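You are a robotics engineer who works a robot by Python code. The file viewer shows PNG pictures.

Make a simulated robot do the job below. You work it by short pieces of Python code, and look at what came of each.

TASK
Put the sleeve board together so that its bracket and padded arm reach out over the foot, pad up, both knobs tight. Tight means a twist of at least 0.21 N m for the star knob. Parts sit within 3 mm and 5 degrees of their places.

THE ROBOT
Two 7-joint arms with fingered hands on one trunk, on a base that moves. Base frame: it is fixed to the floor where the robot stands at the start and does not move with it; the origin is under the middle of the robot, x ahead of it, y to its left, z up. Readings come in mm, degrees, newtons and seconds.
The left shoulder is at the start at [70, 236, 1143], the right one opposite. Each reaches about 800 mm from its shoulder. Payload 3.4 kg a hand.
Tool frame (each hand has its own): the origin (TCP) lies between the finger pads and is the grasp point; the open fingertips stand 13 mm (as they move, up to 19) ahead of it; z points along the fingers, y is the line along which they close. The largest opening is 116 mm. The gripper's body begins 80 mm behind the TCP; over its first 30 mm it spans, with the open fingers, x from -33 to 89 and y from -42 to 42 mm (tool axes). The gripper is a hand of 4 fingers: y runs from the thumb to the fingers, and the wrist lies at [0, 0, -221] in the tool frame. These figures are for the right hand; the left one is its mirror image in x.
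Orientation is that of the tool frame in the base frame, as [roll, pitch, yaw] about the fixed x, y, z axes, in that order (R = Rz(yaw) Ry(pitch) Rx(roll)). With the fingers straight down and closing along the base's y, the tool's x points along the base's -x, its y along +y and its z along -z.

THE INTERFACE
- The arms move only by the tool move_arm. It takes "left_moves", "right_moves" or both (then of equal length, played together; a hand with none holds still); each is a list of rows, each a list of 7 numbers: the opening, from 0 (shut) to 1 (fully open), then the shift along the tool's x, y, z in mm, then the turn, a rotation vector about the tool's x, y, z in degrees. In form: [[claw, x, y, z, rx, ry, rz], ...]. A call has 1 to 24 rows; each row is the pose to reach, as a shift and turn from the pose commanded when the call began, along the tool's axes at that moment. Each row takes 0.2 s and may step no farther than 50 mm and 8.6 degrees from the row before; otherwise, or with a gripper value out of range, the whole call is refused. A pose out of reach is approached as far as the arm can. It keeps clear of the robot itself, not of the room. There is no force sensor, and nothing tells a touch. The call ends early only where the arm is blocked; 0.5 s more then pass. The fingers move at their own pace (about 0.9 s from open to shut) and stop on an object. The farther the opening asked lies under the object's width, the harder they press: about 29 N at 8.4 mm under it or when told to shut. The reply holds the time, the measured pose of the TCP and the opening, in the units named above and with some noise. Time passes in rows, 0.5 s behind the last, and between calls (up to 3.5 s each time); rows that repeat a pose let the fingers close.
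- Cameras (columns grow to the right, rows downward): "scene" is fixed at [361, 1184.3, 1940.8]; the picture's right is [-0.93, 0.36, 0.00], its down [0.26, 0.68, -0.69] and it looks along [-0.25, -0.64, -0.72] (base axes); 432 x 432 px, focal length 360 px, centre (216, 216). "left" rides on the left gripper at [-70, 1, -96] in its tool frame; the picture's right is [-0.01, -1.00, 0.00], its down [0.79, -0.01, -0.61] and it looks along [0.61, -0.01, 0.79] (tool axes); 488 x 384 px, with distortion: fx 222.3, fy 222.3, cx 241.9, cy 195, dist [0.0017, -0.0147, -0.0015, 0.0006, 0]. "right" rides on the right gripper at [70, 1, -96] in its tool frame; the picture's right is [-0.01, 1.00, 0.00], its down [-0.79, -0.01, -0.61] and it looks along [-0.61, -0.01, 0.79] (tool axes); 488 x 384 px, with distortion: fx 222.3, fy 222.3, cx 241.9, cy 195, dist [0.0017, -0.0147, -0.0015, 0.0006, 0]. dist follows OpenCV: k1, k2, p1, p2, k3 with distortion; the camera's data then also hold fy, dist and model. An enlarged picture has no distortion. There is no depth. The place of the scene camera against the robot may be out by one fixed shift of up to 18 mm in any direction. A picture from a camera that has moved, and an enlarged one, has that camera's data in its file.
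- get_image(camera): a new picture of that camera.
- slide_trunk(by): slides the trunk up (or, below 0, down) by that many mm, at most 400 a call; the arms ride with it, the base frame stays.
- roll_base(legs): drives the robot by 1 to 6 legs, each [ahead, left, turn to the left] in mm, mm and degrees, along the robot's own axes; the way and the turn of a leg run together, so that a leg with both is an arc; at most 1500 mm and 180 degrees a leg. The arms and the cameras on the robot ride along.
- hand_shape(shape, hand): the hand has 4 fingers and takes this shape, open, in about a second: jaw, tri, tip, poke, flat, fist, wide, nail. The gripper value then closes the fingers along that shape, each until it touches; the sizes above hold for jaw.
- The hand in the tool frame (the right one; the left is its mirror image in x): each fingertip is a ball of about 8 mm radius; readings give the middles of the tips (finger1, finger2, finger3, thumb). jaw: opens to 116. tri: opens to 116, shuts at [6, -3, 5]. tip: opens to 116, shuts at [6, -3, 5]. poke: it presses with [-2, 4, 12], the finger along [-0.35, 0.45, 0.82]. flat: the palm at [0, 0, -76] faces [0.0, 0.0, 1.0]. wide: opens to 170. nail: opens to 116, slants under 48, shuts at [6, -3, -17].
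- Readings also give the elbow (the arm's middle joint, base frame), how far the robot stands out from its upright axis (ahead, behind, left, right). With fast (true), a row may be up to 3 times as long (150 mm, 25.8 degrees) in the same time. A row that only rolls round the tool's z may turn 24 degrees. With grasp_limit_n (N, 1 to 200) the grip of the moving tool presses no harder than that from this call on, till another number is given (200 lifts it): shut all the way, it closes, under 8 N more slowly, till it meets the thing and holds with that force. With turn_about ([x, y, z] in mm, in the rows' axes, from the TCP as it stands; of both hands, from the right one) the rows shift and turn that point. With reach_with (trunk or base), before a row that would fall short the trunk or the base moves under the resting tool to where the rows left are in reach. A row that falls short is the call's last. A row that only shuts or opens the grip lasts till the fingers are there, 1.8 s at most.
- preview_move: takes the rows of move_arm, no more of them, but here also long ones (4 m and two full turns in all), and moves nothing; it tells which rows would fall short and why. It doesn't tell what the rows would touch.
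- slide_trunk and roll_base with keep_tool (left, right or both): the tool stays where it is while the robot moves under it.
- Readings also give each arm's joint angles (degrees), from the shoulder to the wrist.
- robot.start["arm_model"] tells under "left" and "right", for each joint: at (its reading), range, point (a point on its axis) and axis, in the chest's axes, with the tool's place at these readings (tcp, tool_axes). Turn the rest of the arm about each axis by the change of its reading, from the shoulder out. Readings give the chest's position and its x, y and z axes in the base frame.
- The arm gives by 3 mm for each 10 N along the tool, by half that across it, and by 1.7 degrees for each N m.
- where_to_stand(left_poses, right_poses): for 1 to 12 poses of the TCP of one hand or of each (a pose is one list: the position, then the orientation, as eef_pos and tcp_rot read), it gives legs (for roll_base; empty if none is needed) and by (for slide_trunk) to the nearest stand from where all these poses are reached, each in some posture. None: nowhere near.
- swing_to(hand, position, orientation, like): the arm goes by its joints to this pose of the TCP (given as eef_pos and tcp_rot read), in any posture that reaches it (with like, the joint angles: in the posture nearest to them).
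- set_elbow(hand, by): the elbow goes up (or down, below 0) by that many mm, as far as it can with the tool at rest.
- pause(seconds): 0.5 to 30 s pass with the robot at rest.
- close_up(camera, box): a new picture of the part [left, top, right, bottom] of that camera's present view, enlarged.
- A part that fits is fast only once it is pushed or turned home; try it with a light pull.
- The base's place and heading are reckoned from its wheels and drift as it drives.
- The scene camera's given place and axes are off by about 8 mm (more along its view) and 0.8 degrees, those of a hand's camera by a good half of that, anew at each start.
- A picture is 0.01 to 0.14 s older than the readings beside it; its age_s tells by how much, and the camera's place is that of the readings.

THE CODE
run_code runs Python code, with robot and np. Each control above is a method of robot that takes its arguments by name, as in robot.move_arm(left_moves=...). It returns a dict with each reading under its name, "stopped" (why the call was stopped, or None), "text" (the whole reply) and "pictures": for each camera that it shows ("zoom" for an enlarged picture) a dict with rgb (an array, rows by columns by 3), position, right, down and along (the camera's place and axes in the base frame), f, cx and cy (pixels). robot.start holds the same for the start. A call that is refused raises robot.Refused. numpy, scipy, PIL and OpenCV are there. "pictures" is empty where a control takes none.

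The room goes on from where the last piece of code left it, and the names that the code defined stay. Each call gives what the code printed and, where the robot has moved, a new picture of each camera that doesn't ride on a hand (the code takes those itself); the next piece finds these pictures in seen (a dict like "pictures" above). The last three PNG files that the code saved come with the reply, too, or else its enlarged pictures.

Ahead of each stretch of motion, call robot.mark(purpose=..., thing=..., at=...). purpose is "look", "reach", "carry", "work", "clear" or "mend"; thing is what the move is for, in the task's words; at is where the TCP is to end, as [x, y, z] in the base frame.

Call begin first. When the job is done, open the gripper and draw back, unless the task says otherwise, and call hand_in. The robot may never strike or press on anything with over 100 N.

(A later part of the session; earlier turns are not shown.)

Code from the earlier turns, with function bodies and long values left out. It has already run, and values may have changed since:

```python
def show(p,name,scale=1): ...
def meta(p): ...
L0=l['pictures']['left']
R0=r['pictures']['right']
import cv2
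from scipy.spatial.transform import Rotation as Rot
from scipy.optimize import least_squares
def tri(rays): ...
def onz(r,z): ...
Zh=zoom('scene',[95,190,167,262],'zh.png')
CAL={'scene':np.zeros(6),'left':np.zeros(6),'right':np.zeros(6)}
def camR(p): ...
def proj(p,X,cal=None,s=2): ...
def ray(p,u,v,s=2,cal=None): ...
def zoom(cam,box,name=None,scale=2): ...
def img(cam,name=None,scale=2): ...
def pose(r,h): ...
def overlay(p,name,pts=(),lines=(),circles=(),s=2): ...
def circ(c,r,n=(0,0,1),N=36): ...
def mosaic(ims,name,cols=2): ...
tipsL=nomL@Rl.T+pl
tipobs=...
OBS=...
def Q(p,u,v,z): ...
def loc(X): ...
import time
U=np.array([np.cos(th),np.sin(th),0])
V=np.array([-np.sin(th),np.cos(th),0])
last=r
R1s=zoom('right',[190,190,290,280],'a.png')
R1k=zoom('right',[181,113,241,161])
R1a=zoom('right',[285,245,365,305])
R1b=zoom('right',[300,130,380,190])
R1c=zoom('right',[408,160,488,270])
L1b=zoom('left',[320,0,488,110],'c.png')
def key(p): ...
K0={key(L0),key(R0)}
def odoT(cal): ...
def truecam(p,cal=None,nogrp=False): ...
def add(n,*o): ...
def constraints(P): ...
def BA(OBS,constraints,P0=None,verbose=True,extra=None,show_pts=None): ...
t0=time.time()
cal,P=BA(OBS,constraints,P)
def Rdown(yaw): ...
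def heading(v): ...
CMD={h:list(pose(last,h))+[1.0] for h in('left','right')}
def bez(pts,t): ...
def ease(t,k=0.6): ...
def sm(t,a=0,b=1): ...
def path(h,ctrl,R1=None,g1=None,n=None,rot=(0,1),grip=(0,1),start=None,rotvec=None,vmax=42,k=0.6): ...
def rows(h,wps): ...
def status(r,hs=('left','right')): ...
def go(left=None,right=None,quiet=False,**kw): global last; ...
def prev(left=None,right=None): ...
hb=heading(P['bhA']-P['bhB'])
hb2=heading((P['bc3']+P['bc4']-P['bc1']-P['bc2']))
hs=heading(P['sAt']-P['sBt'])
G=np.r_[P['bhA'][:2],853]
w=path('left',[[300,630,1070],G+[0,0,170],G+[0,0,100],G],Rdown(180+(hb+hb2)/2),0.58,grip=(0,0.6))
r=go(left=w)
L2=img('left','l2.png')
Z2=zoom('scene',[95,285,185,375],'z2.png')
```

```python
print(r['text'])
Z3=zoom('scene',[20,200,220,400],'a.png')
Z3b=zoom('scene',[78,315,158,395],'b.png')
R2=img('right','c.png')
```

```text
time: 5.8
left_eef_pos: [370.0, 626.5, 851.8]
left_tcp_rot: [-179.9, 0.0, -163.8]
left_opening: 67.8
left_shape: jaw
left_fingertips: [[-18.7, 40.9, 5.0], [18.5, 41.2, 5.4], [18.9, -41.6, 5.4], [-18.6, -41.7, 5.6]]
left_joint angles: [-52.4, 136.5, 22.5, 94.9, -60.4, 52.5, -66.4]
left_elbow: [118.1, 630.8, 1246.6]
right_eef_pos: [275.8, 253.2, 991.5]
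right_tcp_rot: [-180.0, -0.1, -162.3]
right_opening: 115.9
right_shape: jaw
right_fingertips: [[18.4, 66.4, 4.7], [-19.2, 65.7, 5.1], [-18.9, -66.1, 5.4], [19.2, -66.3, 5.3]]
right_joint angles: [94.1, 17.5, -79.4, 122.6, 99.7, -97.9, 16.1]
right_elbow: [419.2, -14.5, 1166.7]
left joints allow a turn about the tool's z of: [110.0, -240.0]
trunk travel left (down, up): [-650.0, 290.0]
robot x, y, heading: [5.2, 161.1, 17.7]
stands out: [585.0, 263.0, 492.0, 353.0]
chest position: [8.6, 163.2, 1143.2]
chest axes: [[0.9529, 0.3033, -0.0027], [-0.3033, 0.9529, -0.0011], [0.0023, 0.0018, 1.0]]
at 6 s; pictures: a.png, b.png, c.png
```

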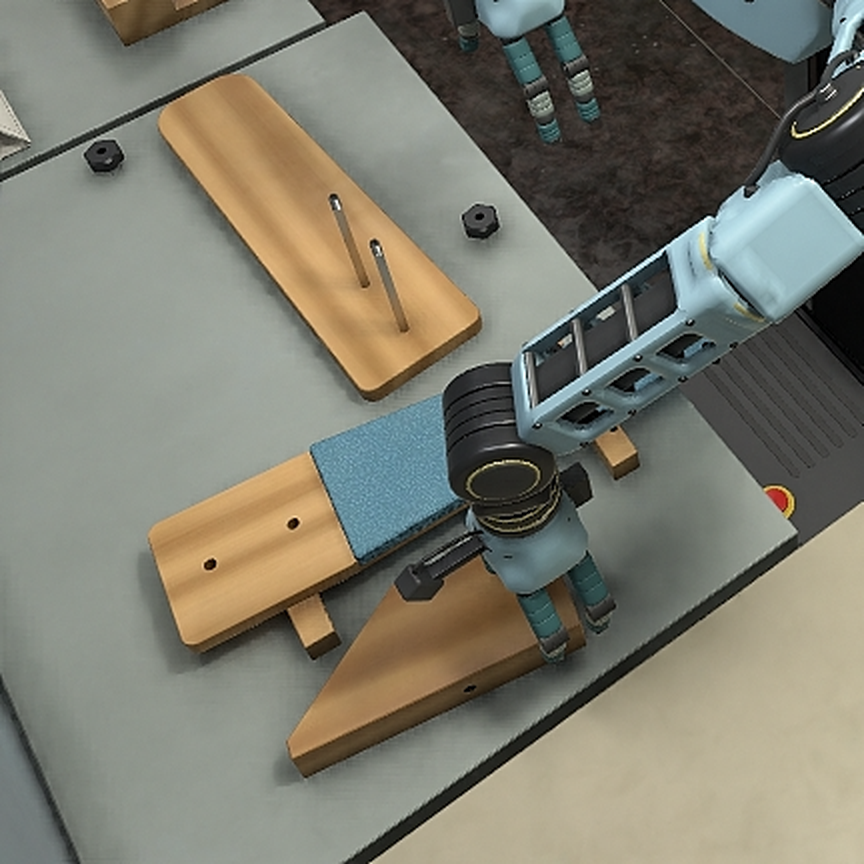

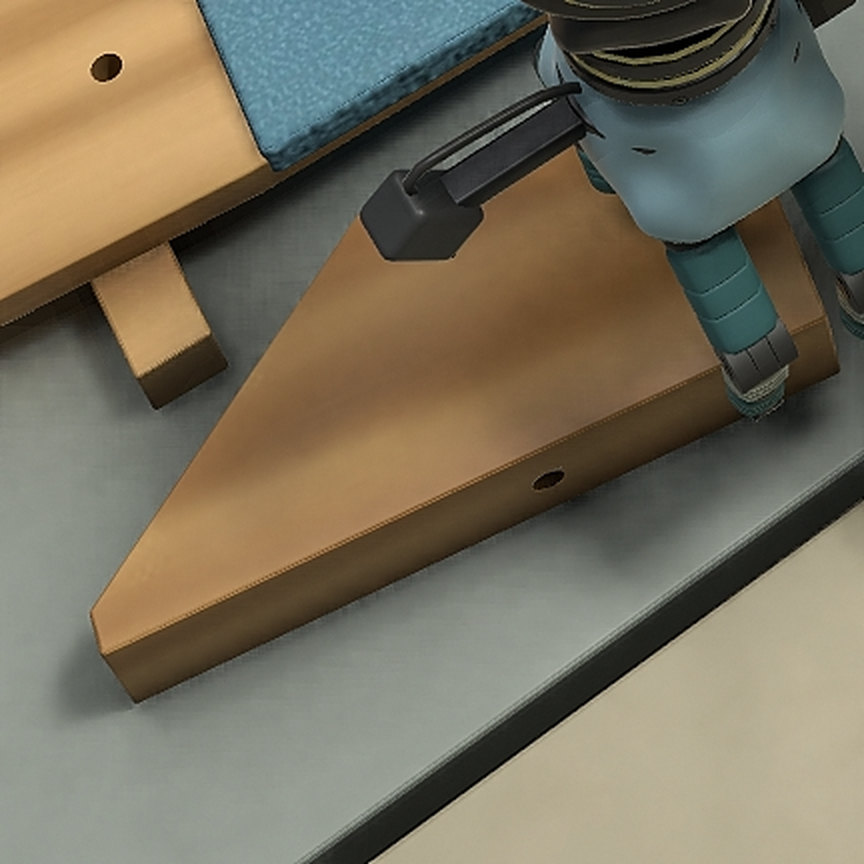

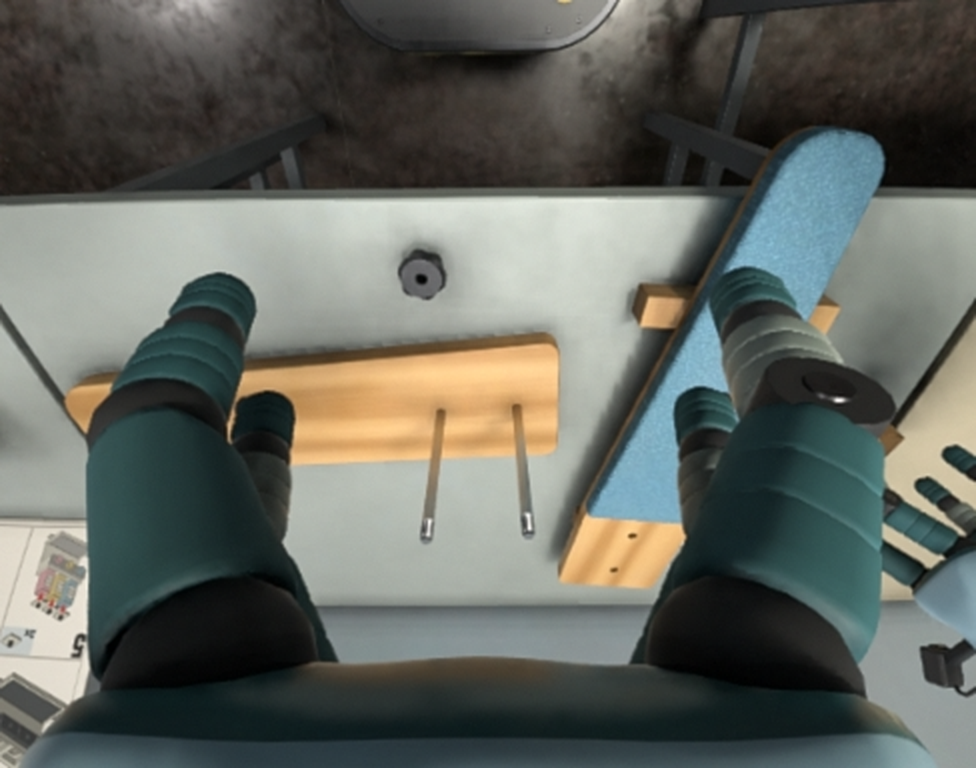

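```python
zt=784.0
def uv_(X): return np.array([X@U,X@V,X[2]])
nose_top=Q(Z3b,103,654,zt+38.3); nose_bot=Q(Z3b,134,703,zt); rear_top=Q(Z3b,828,318,zt+38.3); rear_bot=Q(Z3b,839,373,zt); nose2=Q(Z3b,90,613,zt+38.3)
for n,X in dict(nose_top=nose_top,nose_bot=nose_bot,rear_top=rear_top,rear_bot=rear_bot,nose2=nose2,hole=Q(Z3b,548,479,zt+19),Lcorner=Q(L2,398,357,zt+38.3),Ledge=Q(L2,427,0,zt+38.3),Lrear=Q(L2,660,397,zt+38.3),Lbot=Q(L2,707,320,zt+38.3),Lbot2=Q(L2,876,0,zt+38.3),tablecorner=Q(L2,405,558,zt),
   ahA=Q(Z3,293,523.5,824),ahB=Q(Z3,210,564.5,824),b1=Q(Z3b,213,334,806.5),b2=Q(Z3b,139,377,806.5),b3=Q(Z2,698,188,806.5),b4=Q(Z2,644,218,806.5),b5=Q(R2,642,285,zt),b6=Q(R2,641,328,806.5)).items(): print(n,X,uv_(X))
print(heading(nose_top-rear_top),np.linalg.norm(nose_top-rear_top))
AM=robot.start['arm_model']
def fk(h,q):
    m=AM[h]; R=np.eye(3); t=np.zeros(3); pts=[]
    for i in range(7):
        a=np.array(m['axis'][i]); a=a/np.linalg.norm(a); p=np.array(m['point'][i]); pts.append(R@p+t)
        Ri=Rot.from_rotvec(a*np.radians(q[i]-m['at'][i])).as_matrix(); t=R@(p-Ri@p)+t; R=R@Ri
    return R@np.array(m['tcp'])+t,R@np.array(m['tool_axes']).T,pts
def chest(r=None):
    r=r or last; return np.array(r['chest position']),np.array(r['chest axes']).T
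def fkb(h,q):
    c,A=chest(); p,R,pts=fk(h,q); return A@p+c,A@R,[A@x+c for x in pts]
print(fkb('left',last['left_joint angles'])[:2],fkb('left',last['left_joint angles'])[2][3])
def ik(h,p,R,q0,iters=30,qpref=None):
    q=np.array(q0,float); rg=np.array(AM[h]['range'])
    for it in range(iters):
        a,B,_=fkb(h,q); e=np.r_[p-a,200*Rot.from_matrix(R@B.T).as_rotvec()]
        if np.linalg.norm(e)<0.05 and qpref is None: break
        J=np.zeros((6,7))
        for i in range(7):
            q2=q.copy(); q2[i]+=0.1; a2,B2,_=fkb(h,q2); J[:,i]=np.r_[a2-a,200*Rot.from_matrix(B2@B.T).as_rotvec()]/0.1
        Ji=J.T@np.linalg.inv(J@J.T+0.01*np.eye(6)); dq=Ji@e
        if qpref is not None: dq+=(np.eye(7)-Ji@J)@(np.array(qpref)-q)*0.5
        dq*=min(1,10/np.abs(dq).max()); q=np.clip(q+dq,rg[:,0],rg[:,1])
    return q,np.linalg.norm(e)
q=np.array([35.2,120.2,-16.4,122.5,-57.4,94.4,-69.7]); qs=[q]
for p,R,g in w:
    q,e=ik('left',p,R,q); qs.append(q); print(q,round(e,2))
```

```text
nose_top [561.88 668.11 822.3 ] [736.77 468.23 822.3 ]
nose_bot [562.55 667.82 784.  ] [737.33 467.74 784.  ]
rear_top [349.84 646.24 822.3 ] [527.98 511.13 822.3 ]
rear_bot [350.89 646.09 784.  ] [528.93 510.68 784.  ]
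nose2 [563.79 655.46 822.3 ] [734.8  455.59 822.3 ]
hole [438.09 655.17 803.  ] [614.82 493.11 803.  ]
Lcorner [353.26 647.17 822.3 ] [531.52 510.99 822.3 ]
Ledge [443.07 657.08 822.3 ] [620.16 493.43 822.3 ]
Lrear [362.95 555.55 822.3 ] [513.21 420.69 822.3 ]
Lbot [394.35 557.45 822.3 ] [543.72 413.07 822.3 ]
Lbot2 [472.13 566.34 822.3 ] [620.58 398.16 822.3 ]
tablecorner [173.86 616.79 784.  ] [351.29 535.96 784.  ]
ahA [537.5  489.93 824.  ] [659.95 305.62 824.  ]
ahB [600.35 501.74 824.  ] [723.44 297.99 824.  ]
b1 [522.04 578.27 806.5 ] [671.77 394.52 806.5 ]
b2 [544.39 583.71 806.5 ] [694.72 392.99 806.5 ]
b3 [270.87 514.78 806.5 ] [413.13 409.5  806.5 ]
b4 [292.52 519.56 806.5 ] [435.22 407.55 806.5 ]
b5 [306.4  381.92 784.  ] [407.07 272.1  784.  ]
b6 [329.09 386.77 806.5 ] [430.17 269.91 806.5 ]
5.889241971686976 213.1553027486953
(array([369.54, 626.35, 853.09]), array([[-0.96, -0.28,  0.  ],
       [-0.28,  0.96, -0.  ],
       [-0.  , -0.  , -1.  ]])) [ 118.53  633.6  1247.74]
[ 28.12 117.63 -10.28 120.19 -58.9   94.26 -68.03] 0.01
[ 16.52 116.03  -0.51 116.99 -60.01  93.16 -66.28] 0.0
[  2.67 118.61   9.06 112.78 -59.27  89.08 -66.14] 0.0
[ -9.7  123.29  15.71 107.88 -57.61  83.76 -66.86] 0.0
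[-20.33 127.84  20.08 103.02 -56.33  78.43 -67.63] 0.03
[-29.2  131.25  22.51  99.28 -56.    73.12 -68.05] 0.02
[-36.21 133.26  23.38  97.26 -56.69  67.83 -68.  ] 0.02
[-41.82 134.37  23.42  96.33 -57.89  62.88 -67.66] 0.01
[-46.5  135.15  23.24  95.63 -59.08  58.58 -67.28] 0.01
[-50.32 135.83  23.14  94.85 -60.    55.22 -67.01] 0.0
[-53.   136.35  23.14  94.13 -60.54  53.   -66.87] 0.0
at 6 s; pictures: none, as the robot has not moved
```

```python
qs=np.array(qs); tt=np.arange(len(qs))*0.2
def simlag(qs,taus,delay=0.0,order=1):
    tt=np.arange(len(qs))*0.2; q=qs[0].copy(); q1=q.copy(); out=[]
    for k in range(int((tt[-1]+1)/0.01)):
        t=k*0.01; aim=np.array([np.interp(np.floor(t*10+1)/10,tt,qs[:,j]) for j in range(7)])
        if order==1: q+=(aim-q)*0.01/np.array(taus)
        else: q1+=(aim-q1)*0.02/np.array(taus); q+=(q1-q)*0.02/np.array(taus)
        out.append(q.copy())
    return out
eb=np.array([np.cos(np.radians(16.1)),np.sin(np.radians(16.1)),0]); nb=np.cross([0,0,1],eb)
for taus in ([.25]*7,[.3,.3,.25,.25,.15,.15,.15],[.3,.3,.2,.2,.1,.1,.1],[.2,.2,.2,.2,.3,.3,.3]):
    o=simlag(qs,taus); s=''
    for q in o[::5]:
        p,R,_=fkb('left',q)
        if 870<p[2]<930: s+=str(np.round([(p-G)@eb,(p-G)@nb,p[2]],0))+' '
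    print(taus,s)
```

```text
[0.25, 0.25, 0.25, 0.25, 0.25, 0.25, 0.25] [ -4.   3. 928.] [ -3.   3. 920.] [ -2.   2. 913.] [ -1.   2. 905.] [ -1.   2. 898.] [ -1.   1. 892.] [ -0.   1. 886.] [  0.   1. 880.] [  0.   1. 875.] [  0.   1. 871.] 
[0.3, 0.3, 0.25, 0.25, 0.15, 0.15, 0.15] [ 12.   2. 924.] [ 13.   1. 916.] [ 13.   1. 909.] [ 13.   1. 902.] [ 12.   1. 895.] [ 12.   0. 889.] [ 11.   0. 883.] [ 11.   0. 879.] [ 10.   0. 875.] [  9.   0. 871.] 
[0.3, 0.3, 0.2, 0.2, 0.1, 0.1, 0.1] [ 18.   2. 926.] [ 19.   1. 918.] [ 18.   1. 910.] [ 18.   1. 903.] [ 17.   1. 897.] [ 17.   1. 890.] [ 15.   1. 884.] [ 14.   1. 880.] [ 12.   1. 875.] [ 11.   1. 872.] 
[0.2, 0.2, 0.2, 0.2, 0.3, 0.3, 0.3] [-12.   5. 927.] [-11.   4. 920.] [-10.   4. 911.] [-10.   3. 904.] [ -9.   3. 897.] [ -8.   3. 890.] [ -8.   3. 884.] [ -7.   2. 879.] [ -7.   2. 873.]
at 6 s; pictures: none, as the robot has not moved
```

```python
def dirv(a): return np.array([np.cos(np.radians(a)),np.sin(np.radians(a)),0])
Zv=np.array([0,0,1.])
hn=6.3; RC=np.array([353.2,647.1,822.3])
Gb=RC+87*dirv(hn)+46.8*dirv(hn-90); Gb[2]=811
Rg=Rdown(180+hn)
Rup=np.c_[dirv(hs+180),Zv,dirv(hs+90)]
print(np.linalg.det(Rup),Rot.from_matrix(Rup).as_euler('xyz',degrees=True),Gb)
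A=P['sAt'].copy(); B=P['sBt'].copy()
def chain(h,wps,q=None,every=1):
    q=np.array(last[h+'_joint angles']) if q is None else q
    for i,(p,R,g) in enumerate(wps):
        q,e=ik(h,p,R,q)
        if i%every==0 or i==len(wps)-1: print(h,np.round(p),np.round(q),round(e,1),'elbow',np.round(uv_(fkb(h,q)[2][3])),'wrist',np.round(uv_(fkb(h,q)[2][5])))
    return q
w1=path('left',[Gb+[0,0,45]],Rg,0.95); w2=path('left',[Gb],start=w1[-1]); 
w3=path('left',[Gb+[0,0,180],[440,450,1030],A+[0,0,90]],Rup,start=w2[-1],rot=(0.15,0.9))
w4=path('left',[A+[0,0,-45]],start=w3[-1])
q=chain('left',w1+w2,every=4); q=chain('left',w3,q,2); q=chain('left',w4,q,2)
HR=A+72*dirv(hs); HR[2]=1110
wr=path('right',[HR],Rdown(hs),0.6); q=chain('right',wr,every=3); q=chain('right',path('right',[HR-[0,0,230]],start=wr[-1]),q,3)
```

```text
1.0 [ 90.     0.   111.94] [444.81 610.13 811.  ]
left [408. 619. 854.] [-59. 142.  29.  86. -57.  55. -73.] 0.0 elbow [ 328.  547. 1236.] wrist [ 575.  468. 1076.]
left [445. 610. 811.] [-66. 147.  30.  73. -52.  53. -81.] 44.7 elbow [ 351.  525. 1217.] wrist [ 610.  469. 1065.]
left [445. 610. 821.] [-66. 147.  31.  74. -52.  54. -81.] 33.3 elbow [ 351.  525. 1217.] wrist [ 609.  464. 1066.]
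left [445. 608. 848.] [-66. 147.  34.  76. -55.  58. -79.] 2.1 elbow [ 352.  524. 1218.] wrist [ 607.  447. 1071.]
left [445. 600. 883.] [-58. 147.  32.  84. -60.  57. -75.] 0.0 elbow [ 339.  525. 1248.] wrist [ 588.  425. 1104.]
left [444. 581. 923.] [-50. 147.  32.  96. -73.  56. -65.] 0.1 elbow [ 321.  525. 1279.] wrist [ 553.  386. 1137.]
left [444. 549. 959.] [-45. 147.  37. 109. -89.  60. -53.] 0.1 elbow [ 309.  523. 1296.] wrist [ 505.  336. 1157.]
left [444. 507. 987.] [ -48.  147.   47.  119. -107.   72.  -43.] 0.3 elbow [ 316.  520. 1290.] wrist [ 451.  281. 1157.]
left [ 444.  458. 1005.] [ -63.  147.   64.  126. -126.   92.  -42.] 5.0 elbow [ 347.  516. 1242.] wrist [ 401.  234. 1138.]
left [ 445.  409. 1015.] [ -66.  147.   66.  129. -140.  104.  -41.] 77.8 elbow [ 352.  515. 1231.] wrist [ 379.  229. 1131.]
left [ 446.  363. 1020.] [ -66.  147.   64.  132. -151.  115.  -42.] 161.0 elbow [ 352.  516. 1231.] wrist [ 366.  232. 1120.]
left [ 448.  323. 1021.] [ -66.  147.   61.  132. -161.  115.  -44.] 201.7 elbow [ 352.  516. 1229.] wrist [ 367.  238. 1105.]
left [ 450.  290. 1020.] [ -66.  147.   59.  132. -164.  115.  -45.] 237.2 elbow [ 352.  517. 1228.] wrist [ 370.  242. 1097.]
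left [ 451.  269. 1019.] [ -66.  147.   60.  131. -164.  115.  -44.] 260.6 elbow [ 352.  517. 1229.] wrist [ 374.  239. 1105.]
left [451. 269. 993.] [ -66.  147.   57.  130. -164.  115.  -39.] 279.6 elbow [ 352.  517. 1227.] wrist [ 380.  247. 1090.]
left [451. 269. 911.] [ -66.  147.   47.  127. -164.  115.  -23.] 349.4 elbow [ 352.  520. 1223.] wrist [ 398.  273. 1050.]
left [451. 269. 884.] [ -66.  147.   45.  125. -164.  115.  -18.] 374.0 elbow [ 352.  521. 1222.] wrist [ 405.  282. 1040.]
right [284. 250. 996.] [ 94.  19. -79. 122. 100. -99.  10.] 0.0 elbow [ 393. -144. 1167.] wrist [ 346.  153. 1218.]
right [ 319.  241. 1017.] [  94.   23.  -76.  118.  101. -102.  -14.] 0.0 elbow [ 388. -163. 1169.] wrist [ 377.  134. 1239.]
right [ 369.  229. 1046.] [  95.   26.  -72.  112.  102. -107.  -45.] 0.0 elbow [ 382. -180. 1173.] wrist [ 421.  107. 1267.]
right [ 420.  216. 1076.] [  96.   28.  -69.  102.  101. -112.  -79.] 0.0 elbow [ 378. -187. 1179.] wrist [ 465.   80. 1297.]
right [ 461.  206. 1100.] [  98.   28.  -68.   93.   99. -115. -107.] 0.0 elbow [ 377. -187. 1189.] wrist [ 502.   58. 1322.]
right [ 478.  202. 1110.] [ 100.   28.  -70.   89.  100. -115. -119.] 0.0 elbow [ 375. -187. 1199.] wrist [ 516.   49. 1331.]
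right [ 478.  202. 1093.] [  99.   29.  -71.   91.   98. -113. -119.] 0.0 elbow [ 375. -191. 1190.] wrist [ 516.   49. 1314.]
right [478. 202. 995.] [  89.   33.  -76.   99.   91. -104. -118.] 0.0 elbow [ 371. -210. 1145.] wrist [ 516.   49. 1216.]
right [478. 202. 897.] [  80.   35.  -82.  101.   82.  -94. -119.] 0.0 elbow [ 365. -215. 1104.] wrist [ 516.   49. 1119.]
right [478. 202. 880.] [  78.   34.  -83.  100.   80.  -92. -119.] 0.0 elbow [ 363. -215. 1097.] wrist [ 516.   49. 1101.]
at 6 s; pictures: none, as the robot has not moved
```

```python
def _rod(a,t):
    K=np.array([[0,-a[2],a[1]],[a[2],0,-a[0]],[-a[1],a[0],0]]); return np.eye(3)+np.sin(t)*K+(1-np.cos(t))*K@K
MOD={h:dict(ax=[np.array(a)/np.linalg.norm(a) for a in AM[h]['axis']],pt=[np.array(p) for p in AM[h]['point']],at=np.array(AM[h]['at']),rg=np.array(AM[h]['range']),tcp=np.array(AM[h]['tcp']),ta=np.array(AM[h]['tool_axes']).T) for h in('left','right')}
def fkj(h,q,ch=None):
    m=MOD[h]; t,R=ch or chest(); pts=[];axs=[]
    for i in range(7):
        a=m['ax'][i]; p=m['pt'][i]; pts.append(R@p+t); axs.append(R@a)
        Ri=_rod(a,np.radians(q[i]-m['at'][i])); t=R@(p-Ri@p)+t; R=R@Ri
    p=R@m['tcp']+t; axs=np.array(axs); pts=np.array(pts)
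    return p,R@m['ta'],pts,np.r_[np.cross(axs,p-pts).T,200*axs.T]*np.pi/180
def ik(h,p,R,q0,iters=40,ch=None):
    q=np.array(q0,float); rg=MOD[h]['rg']; ch=ch or chest()
    for it in range(iters):
        a,B,_,J=fkj(h,q,ch); e=np.r_[p-a,200*Rot.from_matrix(R@B.T).as_rotvec()]
        if np.linalg.norm(e)<0.05: break
        free=np.ones(7,bool)
        for _ in range(3):
            Jf=J*free; dq=Jf.T@np.linalg.solve(Jf@Jf.T+0.003*np.eye(6),e)
            bad=((q<=rg[:,0]+1e-6)&(dq<0))|((q>=rg[:,1]-1e-6)&(dq>0))
            if not (bad&free).any(): break
            free&=~bad
        dq*=min(1,15/max(np.abs(dq).max(),1e-9)); q=np.clip(q+dq,rg[:,0],rg[:,1])
    return q,np.linalg.norm(e)
def margin(h,q): rg=MOD[h]['rg']; return np.minimum(q-rg[:,0],rg[:,1]-q).min()
rng=np.random.default_rng(0)
def sols(h,p,R,N=120,ch=None,tol=18):
    rg=MOD[h]['rg']; out=[]
    for i in range(N):
        q,e=ik(h,p,R,rng.uniform(rg[:,0],rg[:,1]),60,ch)
        if e<0.5: out.append(q)
    out.sort(key=lambda q:-margin(h,q)); keep=[]
    for q in out:
        if all(np.abs(q-k).max()>tol for k in keep): keep.append(q)
    return keep
for nm,p,R in [('pick',Gb,Rg),('above studs',A+[0,0,80],Rup),('down',A+[0,0,-42],Rup)]:
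    print(nm)
    for q in sols('left',p,R)[:12]: print('  ',np.round(q),'m',round(margin('left',q)),'elbow',np.round(uv_(fkj('left',q)[2][3])))
```

```text
pick
   [  88.   44. -107.   73.  -86.   72.  -73.] m 40 elbow [ 339.  559. 1126.]
   [  89.   44. -109.   73.   95.  -71.  107.] m 38 elbow [ 340.  558. 1129.]
   [ 76.  45. -88.  73. -97.  79. -73.] m 36 elbow [ 331.  562. 1093.]
   [  61.   42.  -63.   73. -112.   89.  -76.] m 26 elbow [ 322.  553. 1046.]
   [ 55.  40. -54.  73.  62. -93. 102.] m 22 elbow [ 319.  546. 1029.]
   [  99.   39. -127.   73.  -72.   63.  -75.] m 20 elbow [ 350.  545. 1163.]
   [ 101.   39. -130.   73.  110.  -62.  105.] m 17 elbow [ 351.  542. 1167.]
   [  49.   35.  -40.   73. -128.   99.  -81.] m 16 elbow [ 315.  529. 1005.]
   [  47.   33.  -36.   73.   47. -101.   97.] m 14 elbow [314. 522. 995.]
   [  45.  -15.   32.   73.  146.  106. -127.] m 8 elbow [332. 333. 971.]
   [  44.  -13.   30.   73.  -31. -107.   55.] m 8 elbow [330. 339. 967.]
   [ 106.  -18.  142.   73. -125.  -54.   43.] m 5 elbow [ 385.  319. 1197.]
above studs
   [ 24.   5. -72. 116. -62. -88.  63.] m 27 elbow [245. 383. 896.]
   [  24.    5.  -72.  116.  118.   88. -117.] m 27 elbow [246. 383. 896.]
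   [  4.  -4. -61. 116. -75. -70.  56.] m 19 elbow [160. 344. 874.]
   [  -0.   -7.  -58.  116.  102.   65. -125.] m 16 elbow [137. 331. 875.]
   [  45.    9.  -86.  116.  133.  104. -106.] m 11 elbow [319. 401. 949.]
   [ 117.  -17. -128.  116.   36. -111.  146.] m 4 elbow [ 361.  287. 1242.]
   [-20. -21. -50. 116. -93. -43.  52.] m 2 elbow [ 56. 269. 905.]
   [ 112.  -13. -126.  116. -149.  113.  -39.] m 2 elbow [ 373.  303. 1225.]
   [ 63.   8. -98. 116. 151. 114. -91.] m 1 elbow [ 368.  398. 1016.]
   [  64.    8.  -99.  116.  -29. -114.   89.] m 1 elbow [ 370.  397. 1020.]
   [ -23.  -23.  -50.  116.   85.   40. -127.] m 0 elbow [ 48. 261. 912.]
down
   [ 20.   9. -78. 100. -68. -84.  85.] m 31 elbow [223. 401. 887.]
   [ 21.   9. -79. 100. 113.  85. -95.] m 30 elbow [229. 402. 889.]
   [ -1.   1. -60. 100. -86. -64.  80.] m 24 elbow [136. 366. 869.]
   [ 38.  10. -95. 100. -52. -98.  93.] m 17 elbow [292. 406. 926.]
   [-17. -12. -45. 100.  74.  45. -97.] m 11 elbow [ 65. 310. 886.]
   [  56.    5. -111.  100.  146.  109.  -75.] m 6 elbow [347. 388. 981.]
   [ -23.  -18.  -41.  100. -116.  -38.   87.] m 5 elbow [ 44. 284. 902.]
   [  61.    3. -116.  100.  -27. -112.  110.] m 3 elbow [ 359.  378. 1000.]
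   [  91.  -21. -141.  100. -158.  114.  -32.] m 1 elbow [ 374.  273. 1126.]
   [  91.  -21. -141.  100.   22. -114.  148.] m 1 elbow [ 375.  275. 1125.]
   [-27. -23. -38. 100.  56.  34. -89.] m 0 elbow [ 34. 266. 914.]
at 6 s; pictures: none, as the robot has not moved
```

```python
q0,_=ik('left',np.array([385,622,960.]),Rg,last['left_joint angles']); print(q0)
Pe=Gb+[0,0,150]
qe,e=ik('left',Pe,Rg,[80,45,-95,80,85,-85,107]); print(qe,e)
for t in np.linspace(0,1,11):
    p,R,pts,_=fkj('left',q0+(qe-q0)*t); print(np.round(uv_(p)),np.round(R[:,2],2),np.round(uv_(pts[3])),np.round(uv_(pts[5])))
def chain(h,wps,q=None,every=1):
    q=np.array(last[h+'_joint angles']) if q is None else q
    for i,(p,R,g) in enumerate(wps):
        q,e=ik(h,p,R,q)
        if i%every==0 or i==len(wps)-1:
            pts=fkj(h,q)[2]; print(h,np.round(uv_(p)),np.round(q),round(e,1),'elbow',np.round(uv_(pts[3])),'wrist',np.round(uv_(pts[5])))
    return q
w2=path('left',[Gb],start=(Pe,Rg,1)); q=chain('left',w2,qe,3)
w3=path('left',[Gb+[0,0,180],[440,450,1030],A+[0,0,85]],Rup,start=w2[-1],rot=(0.15,0.9))
q=chain('left',w3,q,2); q=chain('left',path('left',[A+[0,0,-42]],start=w3[-1]),q,2)
```

```text
[-41.55 136.32  27.31  92.64 -55.53  67.81 -78.26]
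[ 93.07  47.48 -87.52  76.75  90.92 -95.03 108.01] 0.004777736504225981
[554. 477. 960.] [-0.  0. -1.] [ 281.  568. 1281.] [ 554.  477. 1181.]
[ 602.  507. 1017.] [ 0.42 -0.16 -0.9 ] [ 230.  601. 1282.] [ 525.  569. 1215.]
[ 643.  566. 1086.] [ 0.78 -0.12 -0.61] [ 185.  627. 1264.] [ 487.  645. 1222.]
[ 661.  653. 1139.] [ 0.95  0.09 -0.29] [ 154.  647. 1231.] [ 454.  698. 1203.]
[ 658.  742. 1145.] [ 0.92  0.37 -0.1 ] [ 142.  658. 1190.] [ 438.  724. 1167.]
[ 653.  798. 1098.] [ 0.79  0.6  -0.13] [ 149.  662. 1149.] [ 446.  724. 1128.]
[ 660.  794. 1022.] [ 0.67  0.66 -0.35] [ 173.  657. 1116.] [ 475.  698. 1099.]
[673. 728. 954.] [ 0.57  0.55 -0.61] [ 211.  645. 1098.] [ 516.  651. 1089.]
[676. 626. 919.] [ 0.46  0.32 -0.83] [ 255.  626. 1099.] [ 558.  589. 1103.]
[654. 523. 924.] [ 0.27  0.1  -0.96] [ 297.  601. 1118.] [ 590.  519. 1136.]
[608. 448. 961.] [-0.  0. -1.] [ 330.  571. 1155.] [ 608.  448. 1182.]
left [608. 448. 940.] [ 91.  48. -88.  77.  90. -93. 108.] 0.0 elbow [ 329.  572. 1148.] wrist [ 608.  448. 1161.]
left [608. 448. 832.] [ 81.  46. -92.  74.  86. -80. 107.] 0.0 elbow [ 332.  566. 1109.] wrist [ 608.  448. 1054.]
left [608. 448. 811.] [ 79.  45. -93.  73.  86. -77. 107.] 0.0 elbow [ 333.  562. 1100.] wrist [ 608.  448. 1032.]
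left [608. 448. 820.] [ 80.  46. -92.  73.  86. -79. 107.] 0.0 elbow [ 332.  564. 1104.] wrist [ 608.  448. 1042.]
left [607. 446. 848.] [ 82.  47. -92.  76.  87. -82. 108.] 0.0 elbow [ 331.  567. 1114.] wrist [ 607.  446. 1069.]
left [604. 438. 883.] [ 86.  49. -92.  84.  83. -84. 111.] 0.0 elbow [ 325.  576. 1130.] wrist [ 588.  425. 1104.]
left [598. 421. 923.] [ 91.  51. -93.  96.  76. -86. 116.] 0.0 elbow [ 319.  582. 1146.] wrist [ 553.  386. 1136.]
left [589. 391. 959.] [ 95.  50. -94. 109.  66. -90. 121.] 0.0 elbow [ 321.  579. 1160.] wrist [ 505.  336. 1156.]
left [576. 350. 986.] [ 99.  45. -97. 119.  56. -95. 126.] 0.0 elbow [ 335.  562. 1172.] wrist [ 451.  281. 1156.]
left [ 561.  303. 1004.] [ 101.   37. -101.  126.   45. -101.  130.] 0.0 elbow [ 357.  530. 1181.] wrist [ 399.  231. 1136.]
left [ 547.  256. 1013.] [ 102.   26. -107.  128.   34. -108.  132.] 0.0 elbow [ 378.  484. 1188.] wrist [ 356.  192. 1104.]
left [ 535.  212. 1017.] [ 103.   15. -114.  127.   25. -113.  132.] 0.0 elbow [ 391.  434. 1191.] wrist [ 325.  163. 1068.]
left [ 524.  173. 1017.] [ 106.    3. -121.  124.   22. -115.  134.] 0.0 elbow [ 392.  381. 1206.] wrist [ 306.  142. 1036.]
left [ 516.  142. 1016.] [ 110.   -6. -125.  120.   25. -115.  137.] 0.0 elbow [ 384.  335. 1218.] wrist [ 295.  125. 1016.]
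left [ 511.  121. 1014.] [ 110.  -11. -124.  117.   27. -115.  138.] 0.0 elbow [ 379.  314. 1216.] wrist [ 290.  104. 1014.]
left [511. 121. 990.] [ 107.  -13. -128.  114.   27. -115.  141.] 0.0 elbow [ 379.  303. 1202.] wrist [290. 104. 990.]
left [511. 121. 912.] [  95.  -19. -138.  104.   23. -114.  146.] 0.0 elbow [ 377.  279. 1145.] wrist [290. 104. 912.]
left [511. 121. 887.] [  91.  -21. -141.  100.   22. -114.  148.] 0.0 elbow [ 374.  274. 1126.] wrist [290. 104. 887.]
at 6 s; pictures: none, as the robot has not moved
```

```python
def Ry(a): return Rot.from_euler('y',a,degrees=True).as_matrix()
for tilt in (0,-20):
  for qi in ([62,42,-60,76,70,-95,102],[50,35,-40,76,50,-100,97]):
    Rg2=Rg@Ry(tilt); Rup2=Rup@Ry(tilt)
    q,e=ik('left',Gb,Rg2,qi); print('tilt',tilt,'z axis',Rg2[:,2],Rup2[:,2],np.round(q),'elbow',np.round(uv_(fkj('left',q)[2][3])))
    w3=path('left',[Gb+[0,0,180],[440,450,1030],A+[0,0,85]],Rup2,start=(Gb,Rg2,0),rot=(0.15,0.9))
    q=chain('left',w3,q,5); q=chain('left',path('left',[A+[0,0,-42]],start=w3[-1]),q,10)
```

```text
tilt 0 z axis [-0.  0. -1.] [0.93 0.37 0.  ] [ 60.  42. -61.  73.  67. -90. 104.] elbow [ 321.  552. 1043.]
left [608. 448. 820.] [ 60.  42. -61.  73.  67. -91. 104.] 0.0 elbow [ 322.  554. 1047.] wrist [ 608.  448. 1042.]
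left [602. 431. 903.] [ 66.  46. -61.  90.  64. -98. 109.] 0.0 elbow [ 319.  569. 1072.] wrist [ 572.  407. 1121.]
left [576. 350. 986.] [  74.   43.  -70.  119.   42. -107.  115.] 0.0 elbow [ 336.  556. 1091.] wrist [ 451.  281. 1156.]
left [ 541.  233. 1016.] [  91.   23. -102.  128.   19. -115.  122.] 0.0 elbow [ 386.  472. 1143.] wrist [ 339.  176. 1086.]
left [ 516.  142. 1016.] [ 110.   -6. -125.  120.   25. -115.  137.] 0.0 elbow [ 384.  335. 1218.] wrist [ 295.  125. 1016.]
left [ 511.  121. 1014.] [ 110.  -11. -124.  117.   27. -115.  138.] 0.0 elbow [ 379.  314. 1216.] wrist [ 290.  104. 1014.]
left [511. 121. 990.] [ 107.  -13. -128.  114.   27. -115.  141.] 0.0 elbow [ 379.  303. 1202.] wrist [290. 104. 990.]
left [511. 121. 887.] [  91.  -21. -141.  100.   22. -114.  148.] 0.0 elbow [ 374.  274. 1126.] wrist [290. 104. 887.]
tilt 0 z axis [-0.  0. -1.] [0.93 0.37 0.  ] [ 48.  34. -40.  73.  51. -99.  98.] elbow [ 315.  528. 1003.]
left [608. 448. 820.] [  49.   35.  -39.   73.   51. -100.   99.] 0.0 elbow [ 316.  529. 1005.] wrist [ 608.  448. 1042.]
left [602. 431. 903.] [  52.   38.  -40.   90.   49. -108.  102.] 0.0 elbow [ 317.  543. 1023.] wrist [ 572.  407. 1121.]
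left [576. 350. 986.] [  59.   37.  -54.  119.   30. -114.  105.] 0.0 elbow [ 331.  534. 1036.] wrist [ 451.  281. 1156.]
left [ 541.  233. 1016.] [  91.   24. -102.  128.   19. -115.  122.] 0.0 elbow [ 386.  472. 1141.] wrist [ 339.  176. 1086.]
left [ 516.  142. 1016.] [ 110.   -6. -125.  120.   25. -115.  137.] 0.0 elbow [ 384.  335. 1218.] wrist [ 295.  125. 1016.]
left [ 511.  121. 1014.] [ 110.  -11. -124.  117.   27. -115.  138.] 0.0 elbow [ 379.  314. 1216.] wrist [ 290.  104. 1014.]
left [511. 121. 990.] [ 107.  -13. -128.  114.   27. -115.  141.] 0.0 elbow [ 379.  303. 1202.] wrist [290. 104. 990.]
left [511. 121. 887.] [  91.  -21. -141.  100.   22. -114.  148.] 0.0 elbow [ 374.  274. 1126.] wrist [290. 104. 887.]
tilt -20 z axis [ 0.34  0.04 -0.94] [1.   0.03 0.  ] [ 48.  56. -57.  95.  60. -69. 113.] elbow [ 263.  602. 1040.]
left [608. 448. 820.] [ 49.  57. -57.  95.  61. -71. 113.] 0.0 elbow [ 263.  603. 1043.] wrist [ 533.  463. 1029.]
left [602. 431. 903.] [ 55.  60. -56. 109.  57. -78. 114.] 0.0 elbow [ 260.  614. 1066.] wrist [ 502.  432. 1100.]
left [576. 350. 986.] [ 60.  57. -62. 133.  30. -86. 113.] 0.0 elbow [ 277.  605. 1070.] wrist [ 404.  334. 1126.]
left [ 541.  233. 1016.] [ 63.  43. -84. 139.  -9. -91. 101.] 0.0 elbow [ 321.  554. 1045.] wrist [ 326.  250. 1068.]
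left [ 516.  142. 1016.] [ 65.  30. -99. 132. -30. -88.  91.] 0.0 elbow [ 350.  502. 1035.] wrist [ 303.  201. 1016.]
left [ 511.  121. 1014.] [ 65.  25. -99. 129. -30. -90.  90.] 0.0 elbow [ 357.  479. 1028.] wrist [ 297.  180. 1014.]
left [511. 121. 990.] [  63.   25. -101.  127.  -34.  -89.   93.] 0.0 elbow [ 353.  478. 1019.] wrist [297. 180. 990.]
left [511. 121. 887.] [  55.   22. -110.  112.  -45.  -86.  105.] 0.0 elbow [334. 467. 984.] wrist [297. 180. 887.]
tilt -20 z axis [ 0.34  0.04 -0.94] [1.   0.03 0.  ] [ 32.  46. -32.  95.  49. -80. 105.] elbow [251. 574. 985.]
left [608. 448. 820.] [ 33.  46. -32.  96.  49. -82. 105.] 0.0 elbow [253. 575. 987.] wrist [ 533.  463. 1029.]
left [602. 431. 903.] [ 37.  50. -32. 109.  47. -88. 106.] 0.0 elbow [ 257.  587. 1007.] wrist [ 502.  432. 1100.]
left [576. 350. 986.] [ 42.  50. -44. 133.  24. -92. 102.] 0.0 elbow [ 269.  583. 1014.] wrist [ 404.  334. 1126.]
left [ 541.  233. 1016.] [ 47.  40. -71. 139. -15. -89.  90.] 0.0 elbow [297. 545. 997.] wrist [ 326.  250. 1068.]
left [ 516.  142. 1016.] [ 51.  31. -87. 132. -36. -82.  81.] 0.0 elbow [319. 504. 987.] wrist [ 303.  201. 1016.]
left [ 511.  121. 1014.] [ 51.  26. -88. 129. -37. -84.  80.] 0.0 elbow [325. 482. 980.] wrist [ 297.  180. 1014.]
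left [511. 121. 990.] [ 49.  26. -90. 127. -40. -82.  83.] 0.0 elbow [318. 484. 973.] wrist [297. 180. 990.]
left [511. 121. 887.] [ 42.  25. -98. 112. -53. -78.  98.] 0.0 elbow [296. 479. 948.] wrist [297. 180. 887.]
at 6 s; pictures: none, as the robot has not moved
```

```python
Rg2=Rg@Ry(-20); Rup2=Rup@Ry(-20)
Gb=RC+85.8*dirv(hn)+46.8*dirv(hn-90); Gb[2]=809.3
# take the steady offset between reading and command into my own record of the command
for h in('left','right'):
    p,R=pose(last,h); CMD[h][0]=p; CMD[h][1]=R
HR=A+152*dirv(hs); HR[2]=1080
wr=path('right',[CMD['right'][0]+[40,-50,70],HR],Rdown(hs),1.0)
wl=path('left',[CMD['left'][0]+[0,0,70],[368,622,975]],None,0.95,n=len(wr),grip=(0.2,1))
print(len(wr)); prev(left=wl,right=wr)
robot.mark(purpose='mend',thing='bracket',at=[368,622,975])
r=go(left=wl,right=wr)
R3=img('right','a.png'); L3=img('left','b.png')
```

```text
15
every row is in reach
left fingertips at the last pose, as now bent (base frame): [[375.0, 666.0, 972.0], [338.0, 656.0, 972.0], [361.0, 576.0, 972.0], [398.0, 587.0, 972.0]]
right fingertips at the last pose, as now bent (base frame): [[453.0, 83.0, 1076.0], [439.0, 118.0, 1076.0], [561.0, 168.0, 1076.0], [575.0, 132.0, 1076.0]]
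t 9.4 stopped None chest [9.2, 162.8, 1142.5]
left [369.2 621.3 977.9] [-179.9, 0.0, -163.8] err [ 1.2 -0.7  2.9] [0. 0. 0.] open 110.6 
   q [-35.0, 134.7, 24.2, 96.8, -54.9, 69.4, -68.0] elbow [75.9, 626.1, 1293.7] 
   tips [[-18.7, 63.8, 5.2], [19.5, 62.1, 4.1], [18.9, -62.9, 4.7], [-19.4, -63.1, 5.0]]
right [ 507.6  127.  1079. ] [179.8, 0.0, -68.0] err [ 0.06 -0.55 -1.  ] [-0.07  0.19  0.06] open 115.9 
   q [105.7, 43.8, -82.0, 96.0, 103.9, -107.4, -129.2] elbow [395.5, -140.5, 1206.6] 
   tips [[18.4, 66.4, 4.7], [-19.2, 65.7, 5.1], [-18.9, -66.1, 5.4], [19.2, -66.3, 5.3]]
at 9 s; pictures: scene, a.png, b.png
```

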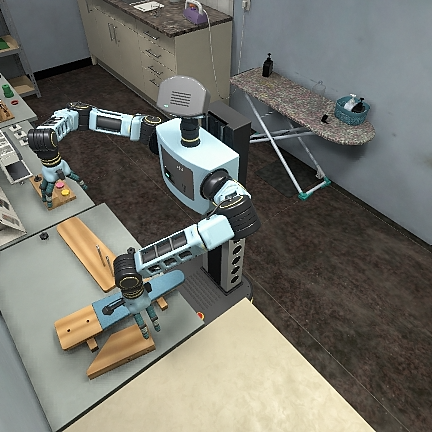

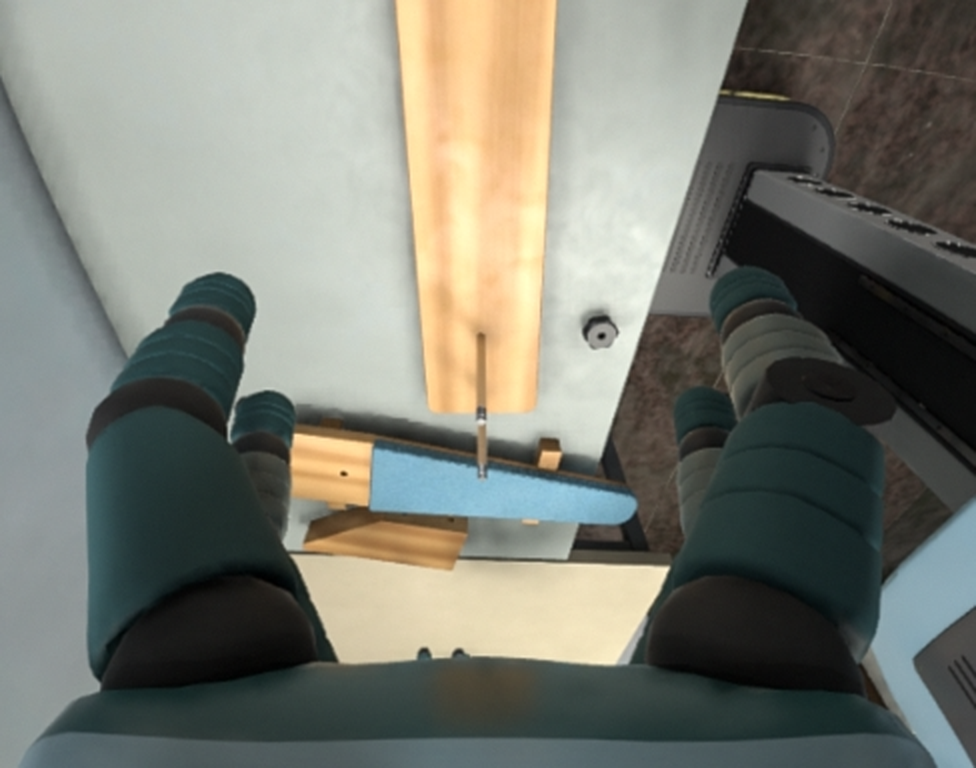

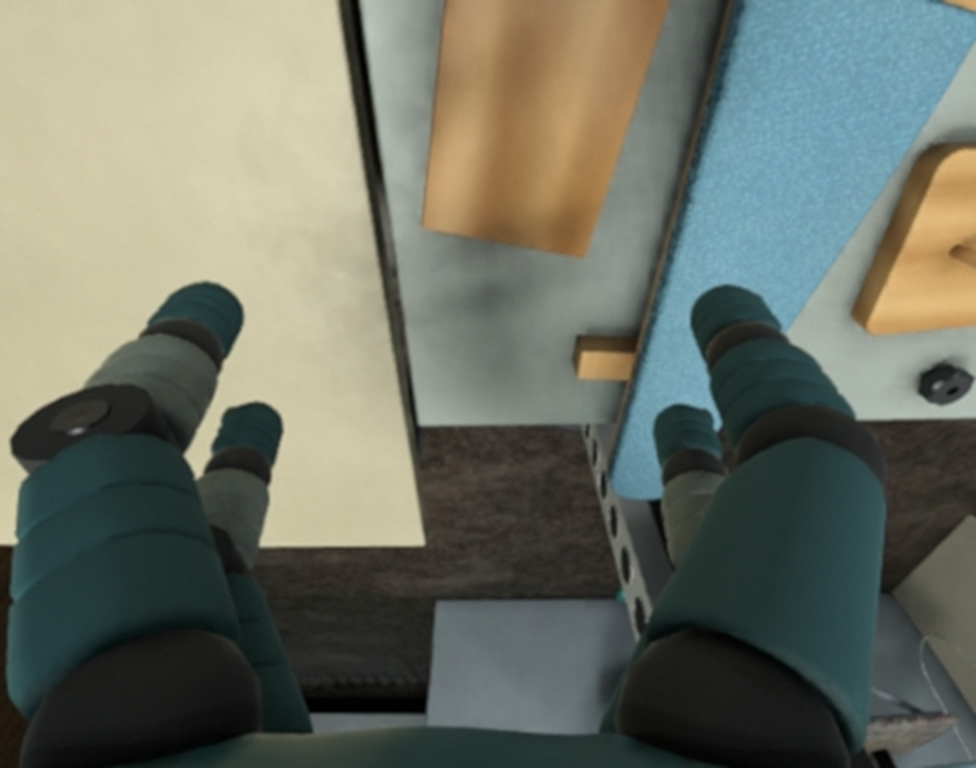

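```python
R3s=zoom('right',[190,155,320,255],'a.png')
L3b=zoom('left',[195,60,335,140])
L3k=zoom('left',[428,160,488,215])
Z4=zoom('scene',[82,320,162,385],'c.png')
mosaic([L3b['rgb'],L3k['rgb']],'b.png')
```

```text
at 9 s; pictures: a.png, c.png, b.png
```

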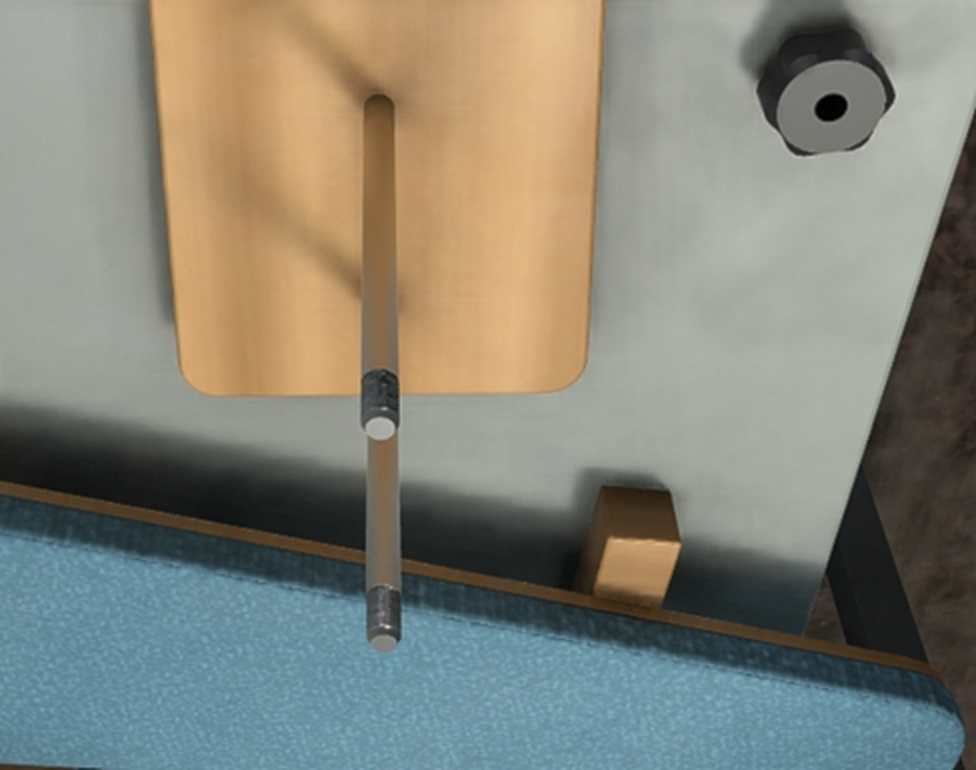

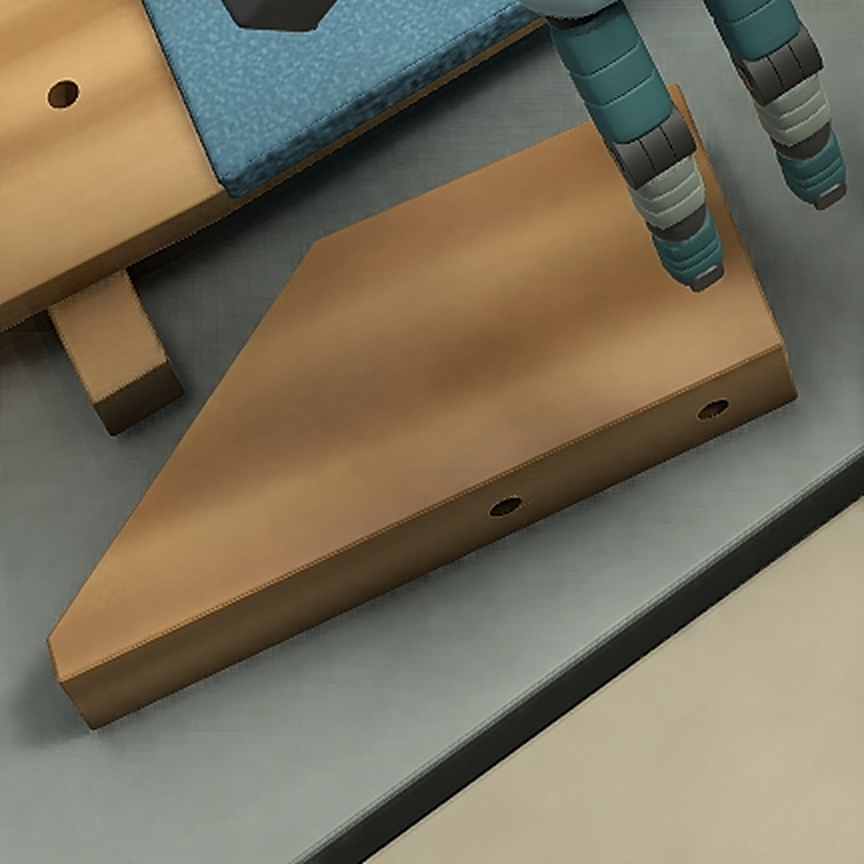

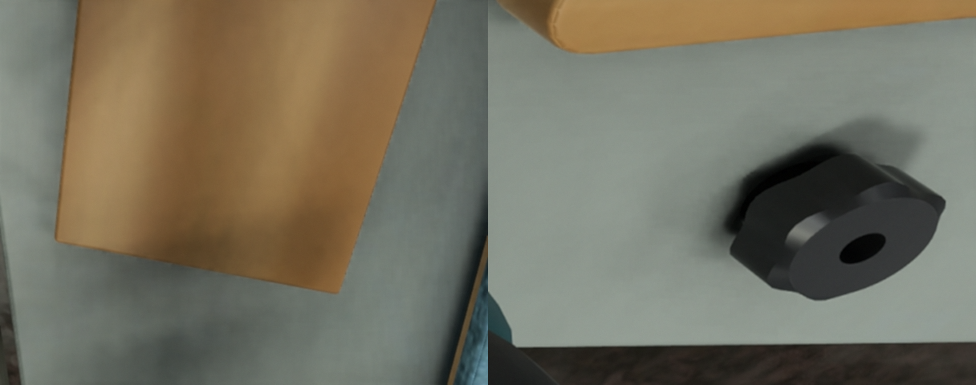

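```python
add('sAt',R3s,380.5,428); add('sBt',R3s,384,643.5); add('k1',R3s,831,106.5); add('sAb',R3s,379.5,108,2)
add('k1',L3k,(863-488)*2,248*2)
add('c_rt',Z4,783,345,1.5); add('c_rt',L3b,54*2,240*2,2); add('c_rt',L2,398,357,5)
add('c_rb',Z4,679,84,1.5); add('c_rb',L3b,340*2,294*2,2)
add('c_rt2',Z4,797,398,1.5); add('c_nt',Z4,60,681,1.5); add('c_nt2',Z4,92,730,1.5); add('c_nb',Z4,47,639,1.5); add('c_fb',Z4,315,240,1.5)
add('c_hA',Z4,505.5,506); add('c_hB',Z4,712.5,409)
cons0=constraints
def cons1(P):
    r=cons0(P)
    z=np.array([P[n][2] for n in('c_rt','c_rb','c_nt','c_nb','c_fb')]); r.extend((z-z.mean())/0.2)
    r.extend([(P['c_rt2'][2]-P['bc5'][2])/.2,(P['c_nt2'][2]-P['bc5'][2])/.2])
    r.extend((P['c_rt'][:2]-P['c_rt2'][:2])/.2); r.extend((P['c_nt'][:2]-P['c_nt2'][:2])/.2)
    for n in('c_hA','c_hB'): r.append((P[n][2]-(z.mean()+P['bc5'][2])/2)/.2)
    return r
cal,P=BA(OBS,cons1,P,show_pts=['k1','k2','sAt','sBt','sAb','bc5','bhA']+[n for n in OBS if n[:2]=='c_']); CAL.update(cal)
e=P['c_nt']-P['c_rt']; e/=np.linalg.norm(e); n_=np.cross(Zv,e); print(heading(e))
for n in OBS:
    if n[:2]=='c_': d=P[n]-P['c_rt']; print(n,round(d@e,1),round(d@n_,1),round(d[2],1))
```

```text
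k1 scene -0.05 0.5 | k1 left 0.53 0.03 | bc1 scene -0.15 -0.58 | bc1 right 1.32 -0.08 | bc2 scene 0.21 -0.42 | sBb scene -0.47 0.31 | sBb right -0.66 -0.21 | sBb right 0.04 0.54 | blk1 scene 0.58 -0.08 | blk1 left 0.91 -0.33 | blk2 left -0.62 0.73 | blk2 left 0.94 0.15 | blk3 left -0.12 -0.47 | blk3 left -0.73 -0.31 | blk4 scene -0.65 0.04 | blk4 left -0.27 0.98 | blk4b left -1.07 0.3 | c_rt scene 0.21 1.13 | c_rt left 0.05 0.52 | c_rt left -1.5 0.15 | c_rb scene -0.39 -0.64 | c_rb left -1.79 0.08 | c_rt2 scene -0.48 -1.3 | c_nt scene 0.87 1.71 | c_nt2 scene -0.47 -0.67 | 
cost 104.17808093333743 rt 6.135705534088449
scene [13.85 -7.8  -3.72  0.05  0.19 -0.89] [2.97 2.84 2.92 0.12 0.13 0.12]
left [ 5.24 -0.44 -1.05 -0.81 -0.34 -0.43] [0.6  0.67 0.96 0.19 0.14 0.12]
right [-1.2   2.57 -5.44 -0.18  0.35 -0.19] [0.49 0.58 0.9  0.12 0.12 0.11]
odo [ 1.82 -2.22  0.3 ] [1.14 1.2  0.14]
('left', 248.2) [-0.66  0.35  0.07  0.03  0.1  -0.  ] [0.59 0.5  0.49 0.07 0.09 0.08]
('left', 380.1) [ 0.28 -0.04  0.52 -0.04 -0.06  0.01] [0.49 0.47 0.53 0.08 0.08 0.08]
('left', 436.6) [-1.23  0.73  0.01  0.1   0.11 -0.01] [0.69 0.59 0.48 0.08 0.1  0.07]
('left', 437.5) [-0.09  0.35  0.08  0.02  0.01 -0.01] [0.48 0.51 0.49 0.08 0.08 0.08]
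('right', 208.7) [-0.62  0.47  0.05  0.03  0.1   0.39] [0.56 0.51 0.41 0.07 0.08 0.15]
('right', 215.4) [-0.12 -0.12 -0.15 -0.04  0.03 -0.01] [0.47 0.48 0.45 0.07 0.07 0.08]
('right', 532.5) [ 0.43  1.08  0.46  0.18  0.01 -0.11] [0.52 0.78 0.51 0.11 0.07 0.09]
k1 [340.07 228.85 803.5 ] [0.63 0.68 1.08]
k2 [665.36  26.02 803.51] [1.23 1.38 1.12]
sAt [451.13 272.11 930.72] [0.61 0.72 0.93]
sBt [426.38 331.64 930.77] [0.61 0.69 0.93]
sAb [451.05 272.09 805.12] [0.63 0.74 1.13]
bc5 [385.38 661.48 784.54] [1.11 0.97 1.2 ]
bhA [365.97 634.93 878.7 ] [1.01 0.9  1.04]
c_rt [344.34 650.32 815.68] [1.06 0.81 1.76]
c_rb [355.05 554.05 815.58] [0.93 1.1  1.78]
c_rt2 [344.26 650.54 784.51] [1.08 0.83 1.22]
c_nt [557.92 676.97 815.75] [1.21 1.31 1.77]
c_nt2 [557.82 677.16 784.52] [1.21 1.3  1.22]
c_nb [560.66 661.85 815.65] [1.11 1.21 1.78]
c_fb [470.38 567.85 815.64] [0.92 1.09 1.78]
c_hA [432.66 661.42 799.88] [1.08 0.99 1.33]
c_hB [368.77 653.87 800.13] [1.08 0.94 1.32]
7.113156761650096
c_rt 0.0 0.0 0.0
c_rb -1.3 -96.8 -0.1
c_rt2 -0.1 0.2 -31.2
c_nt 215.2 -0.0 0.1
c_nt2 215.1 0.2 -31.2
c_nb 216.1 -15.3 -0.0
c_fb 114.9 -97.4 -0.0
c_hA 89.0 0.1 -15.8
c_hB 24.7 0.5 -15.5
at 9 s; pictures: none, as the robot has not moved
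```

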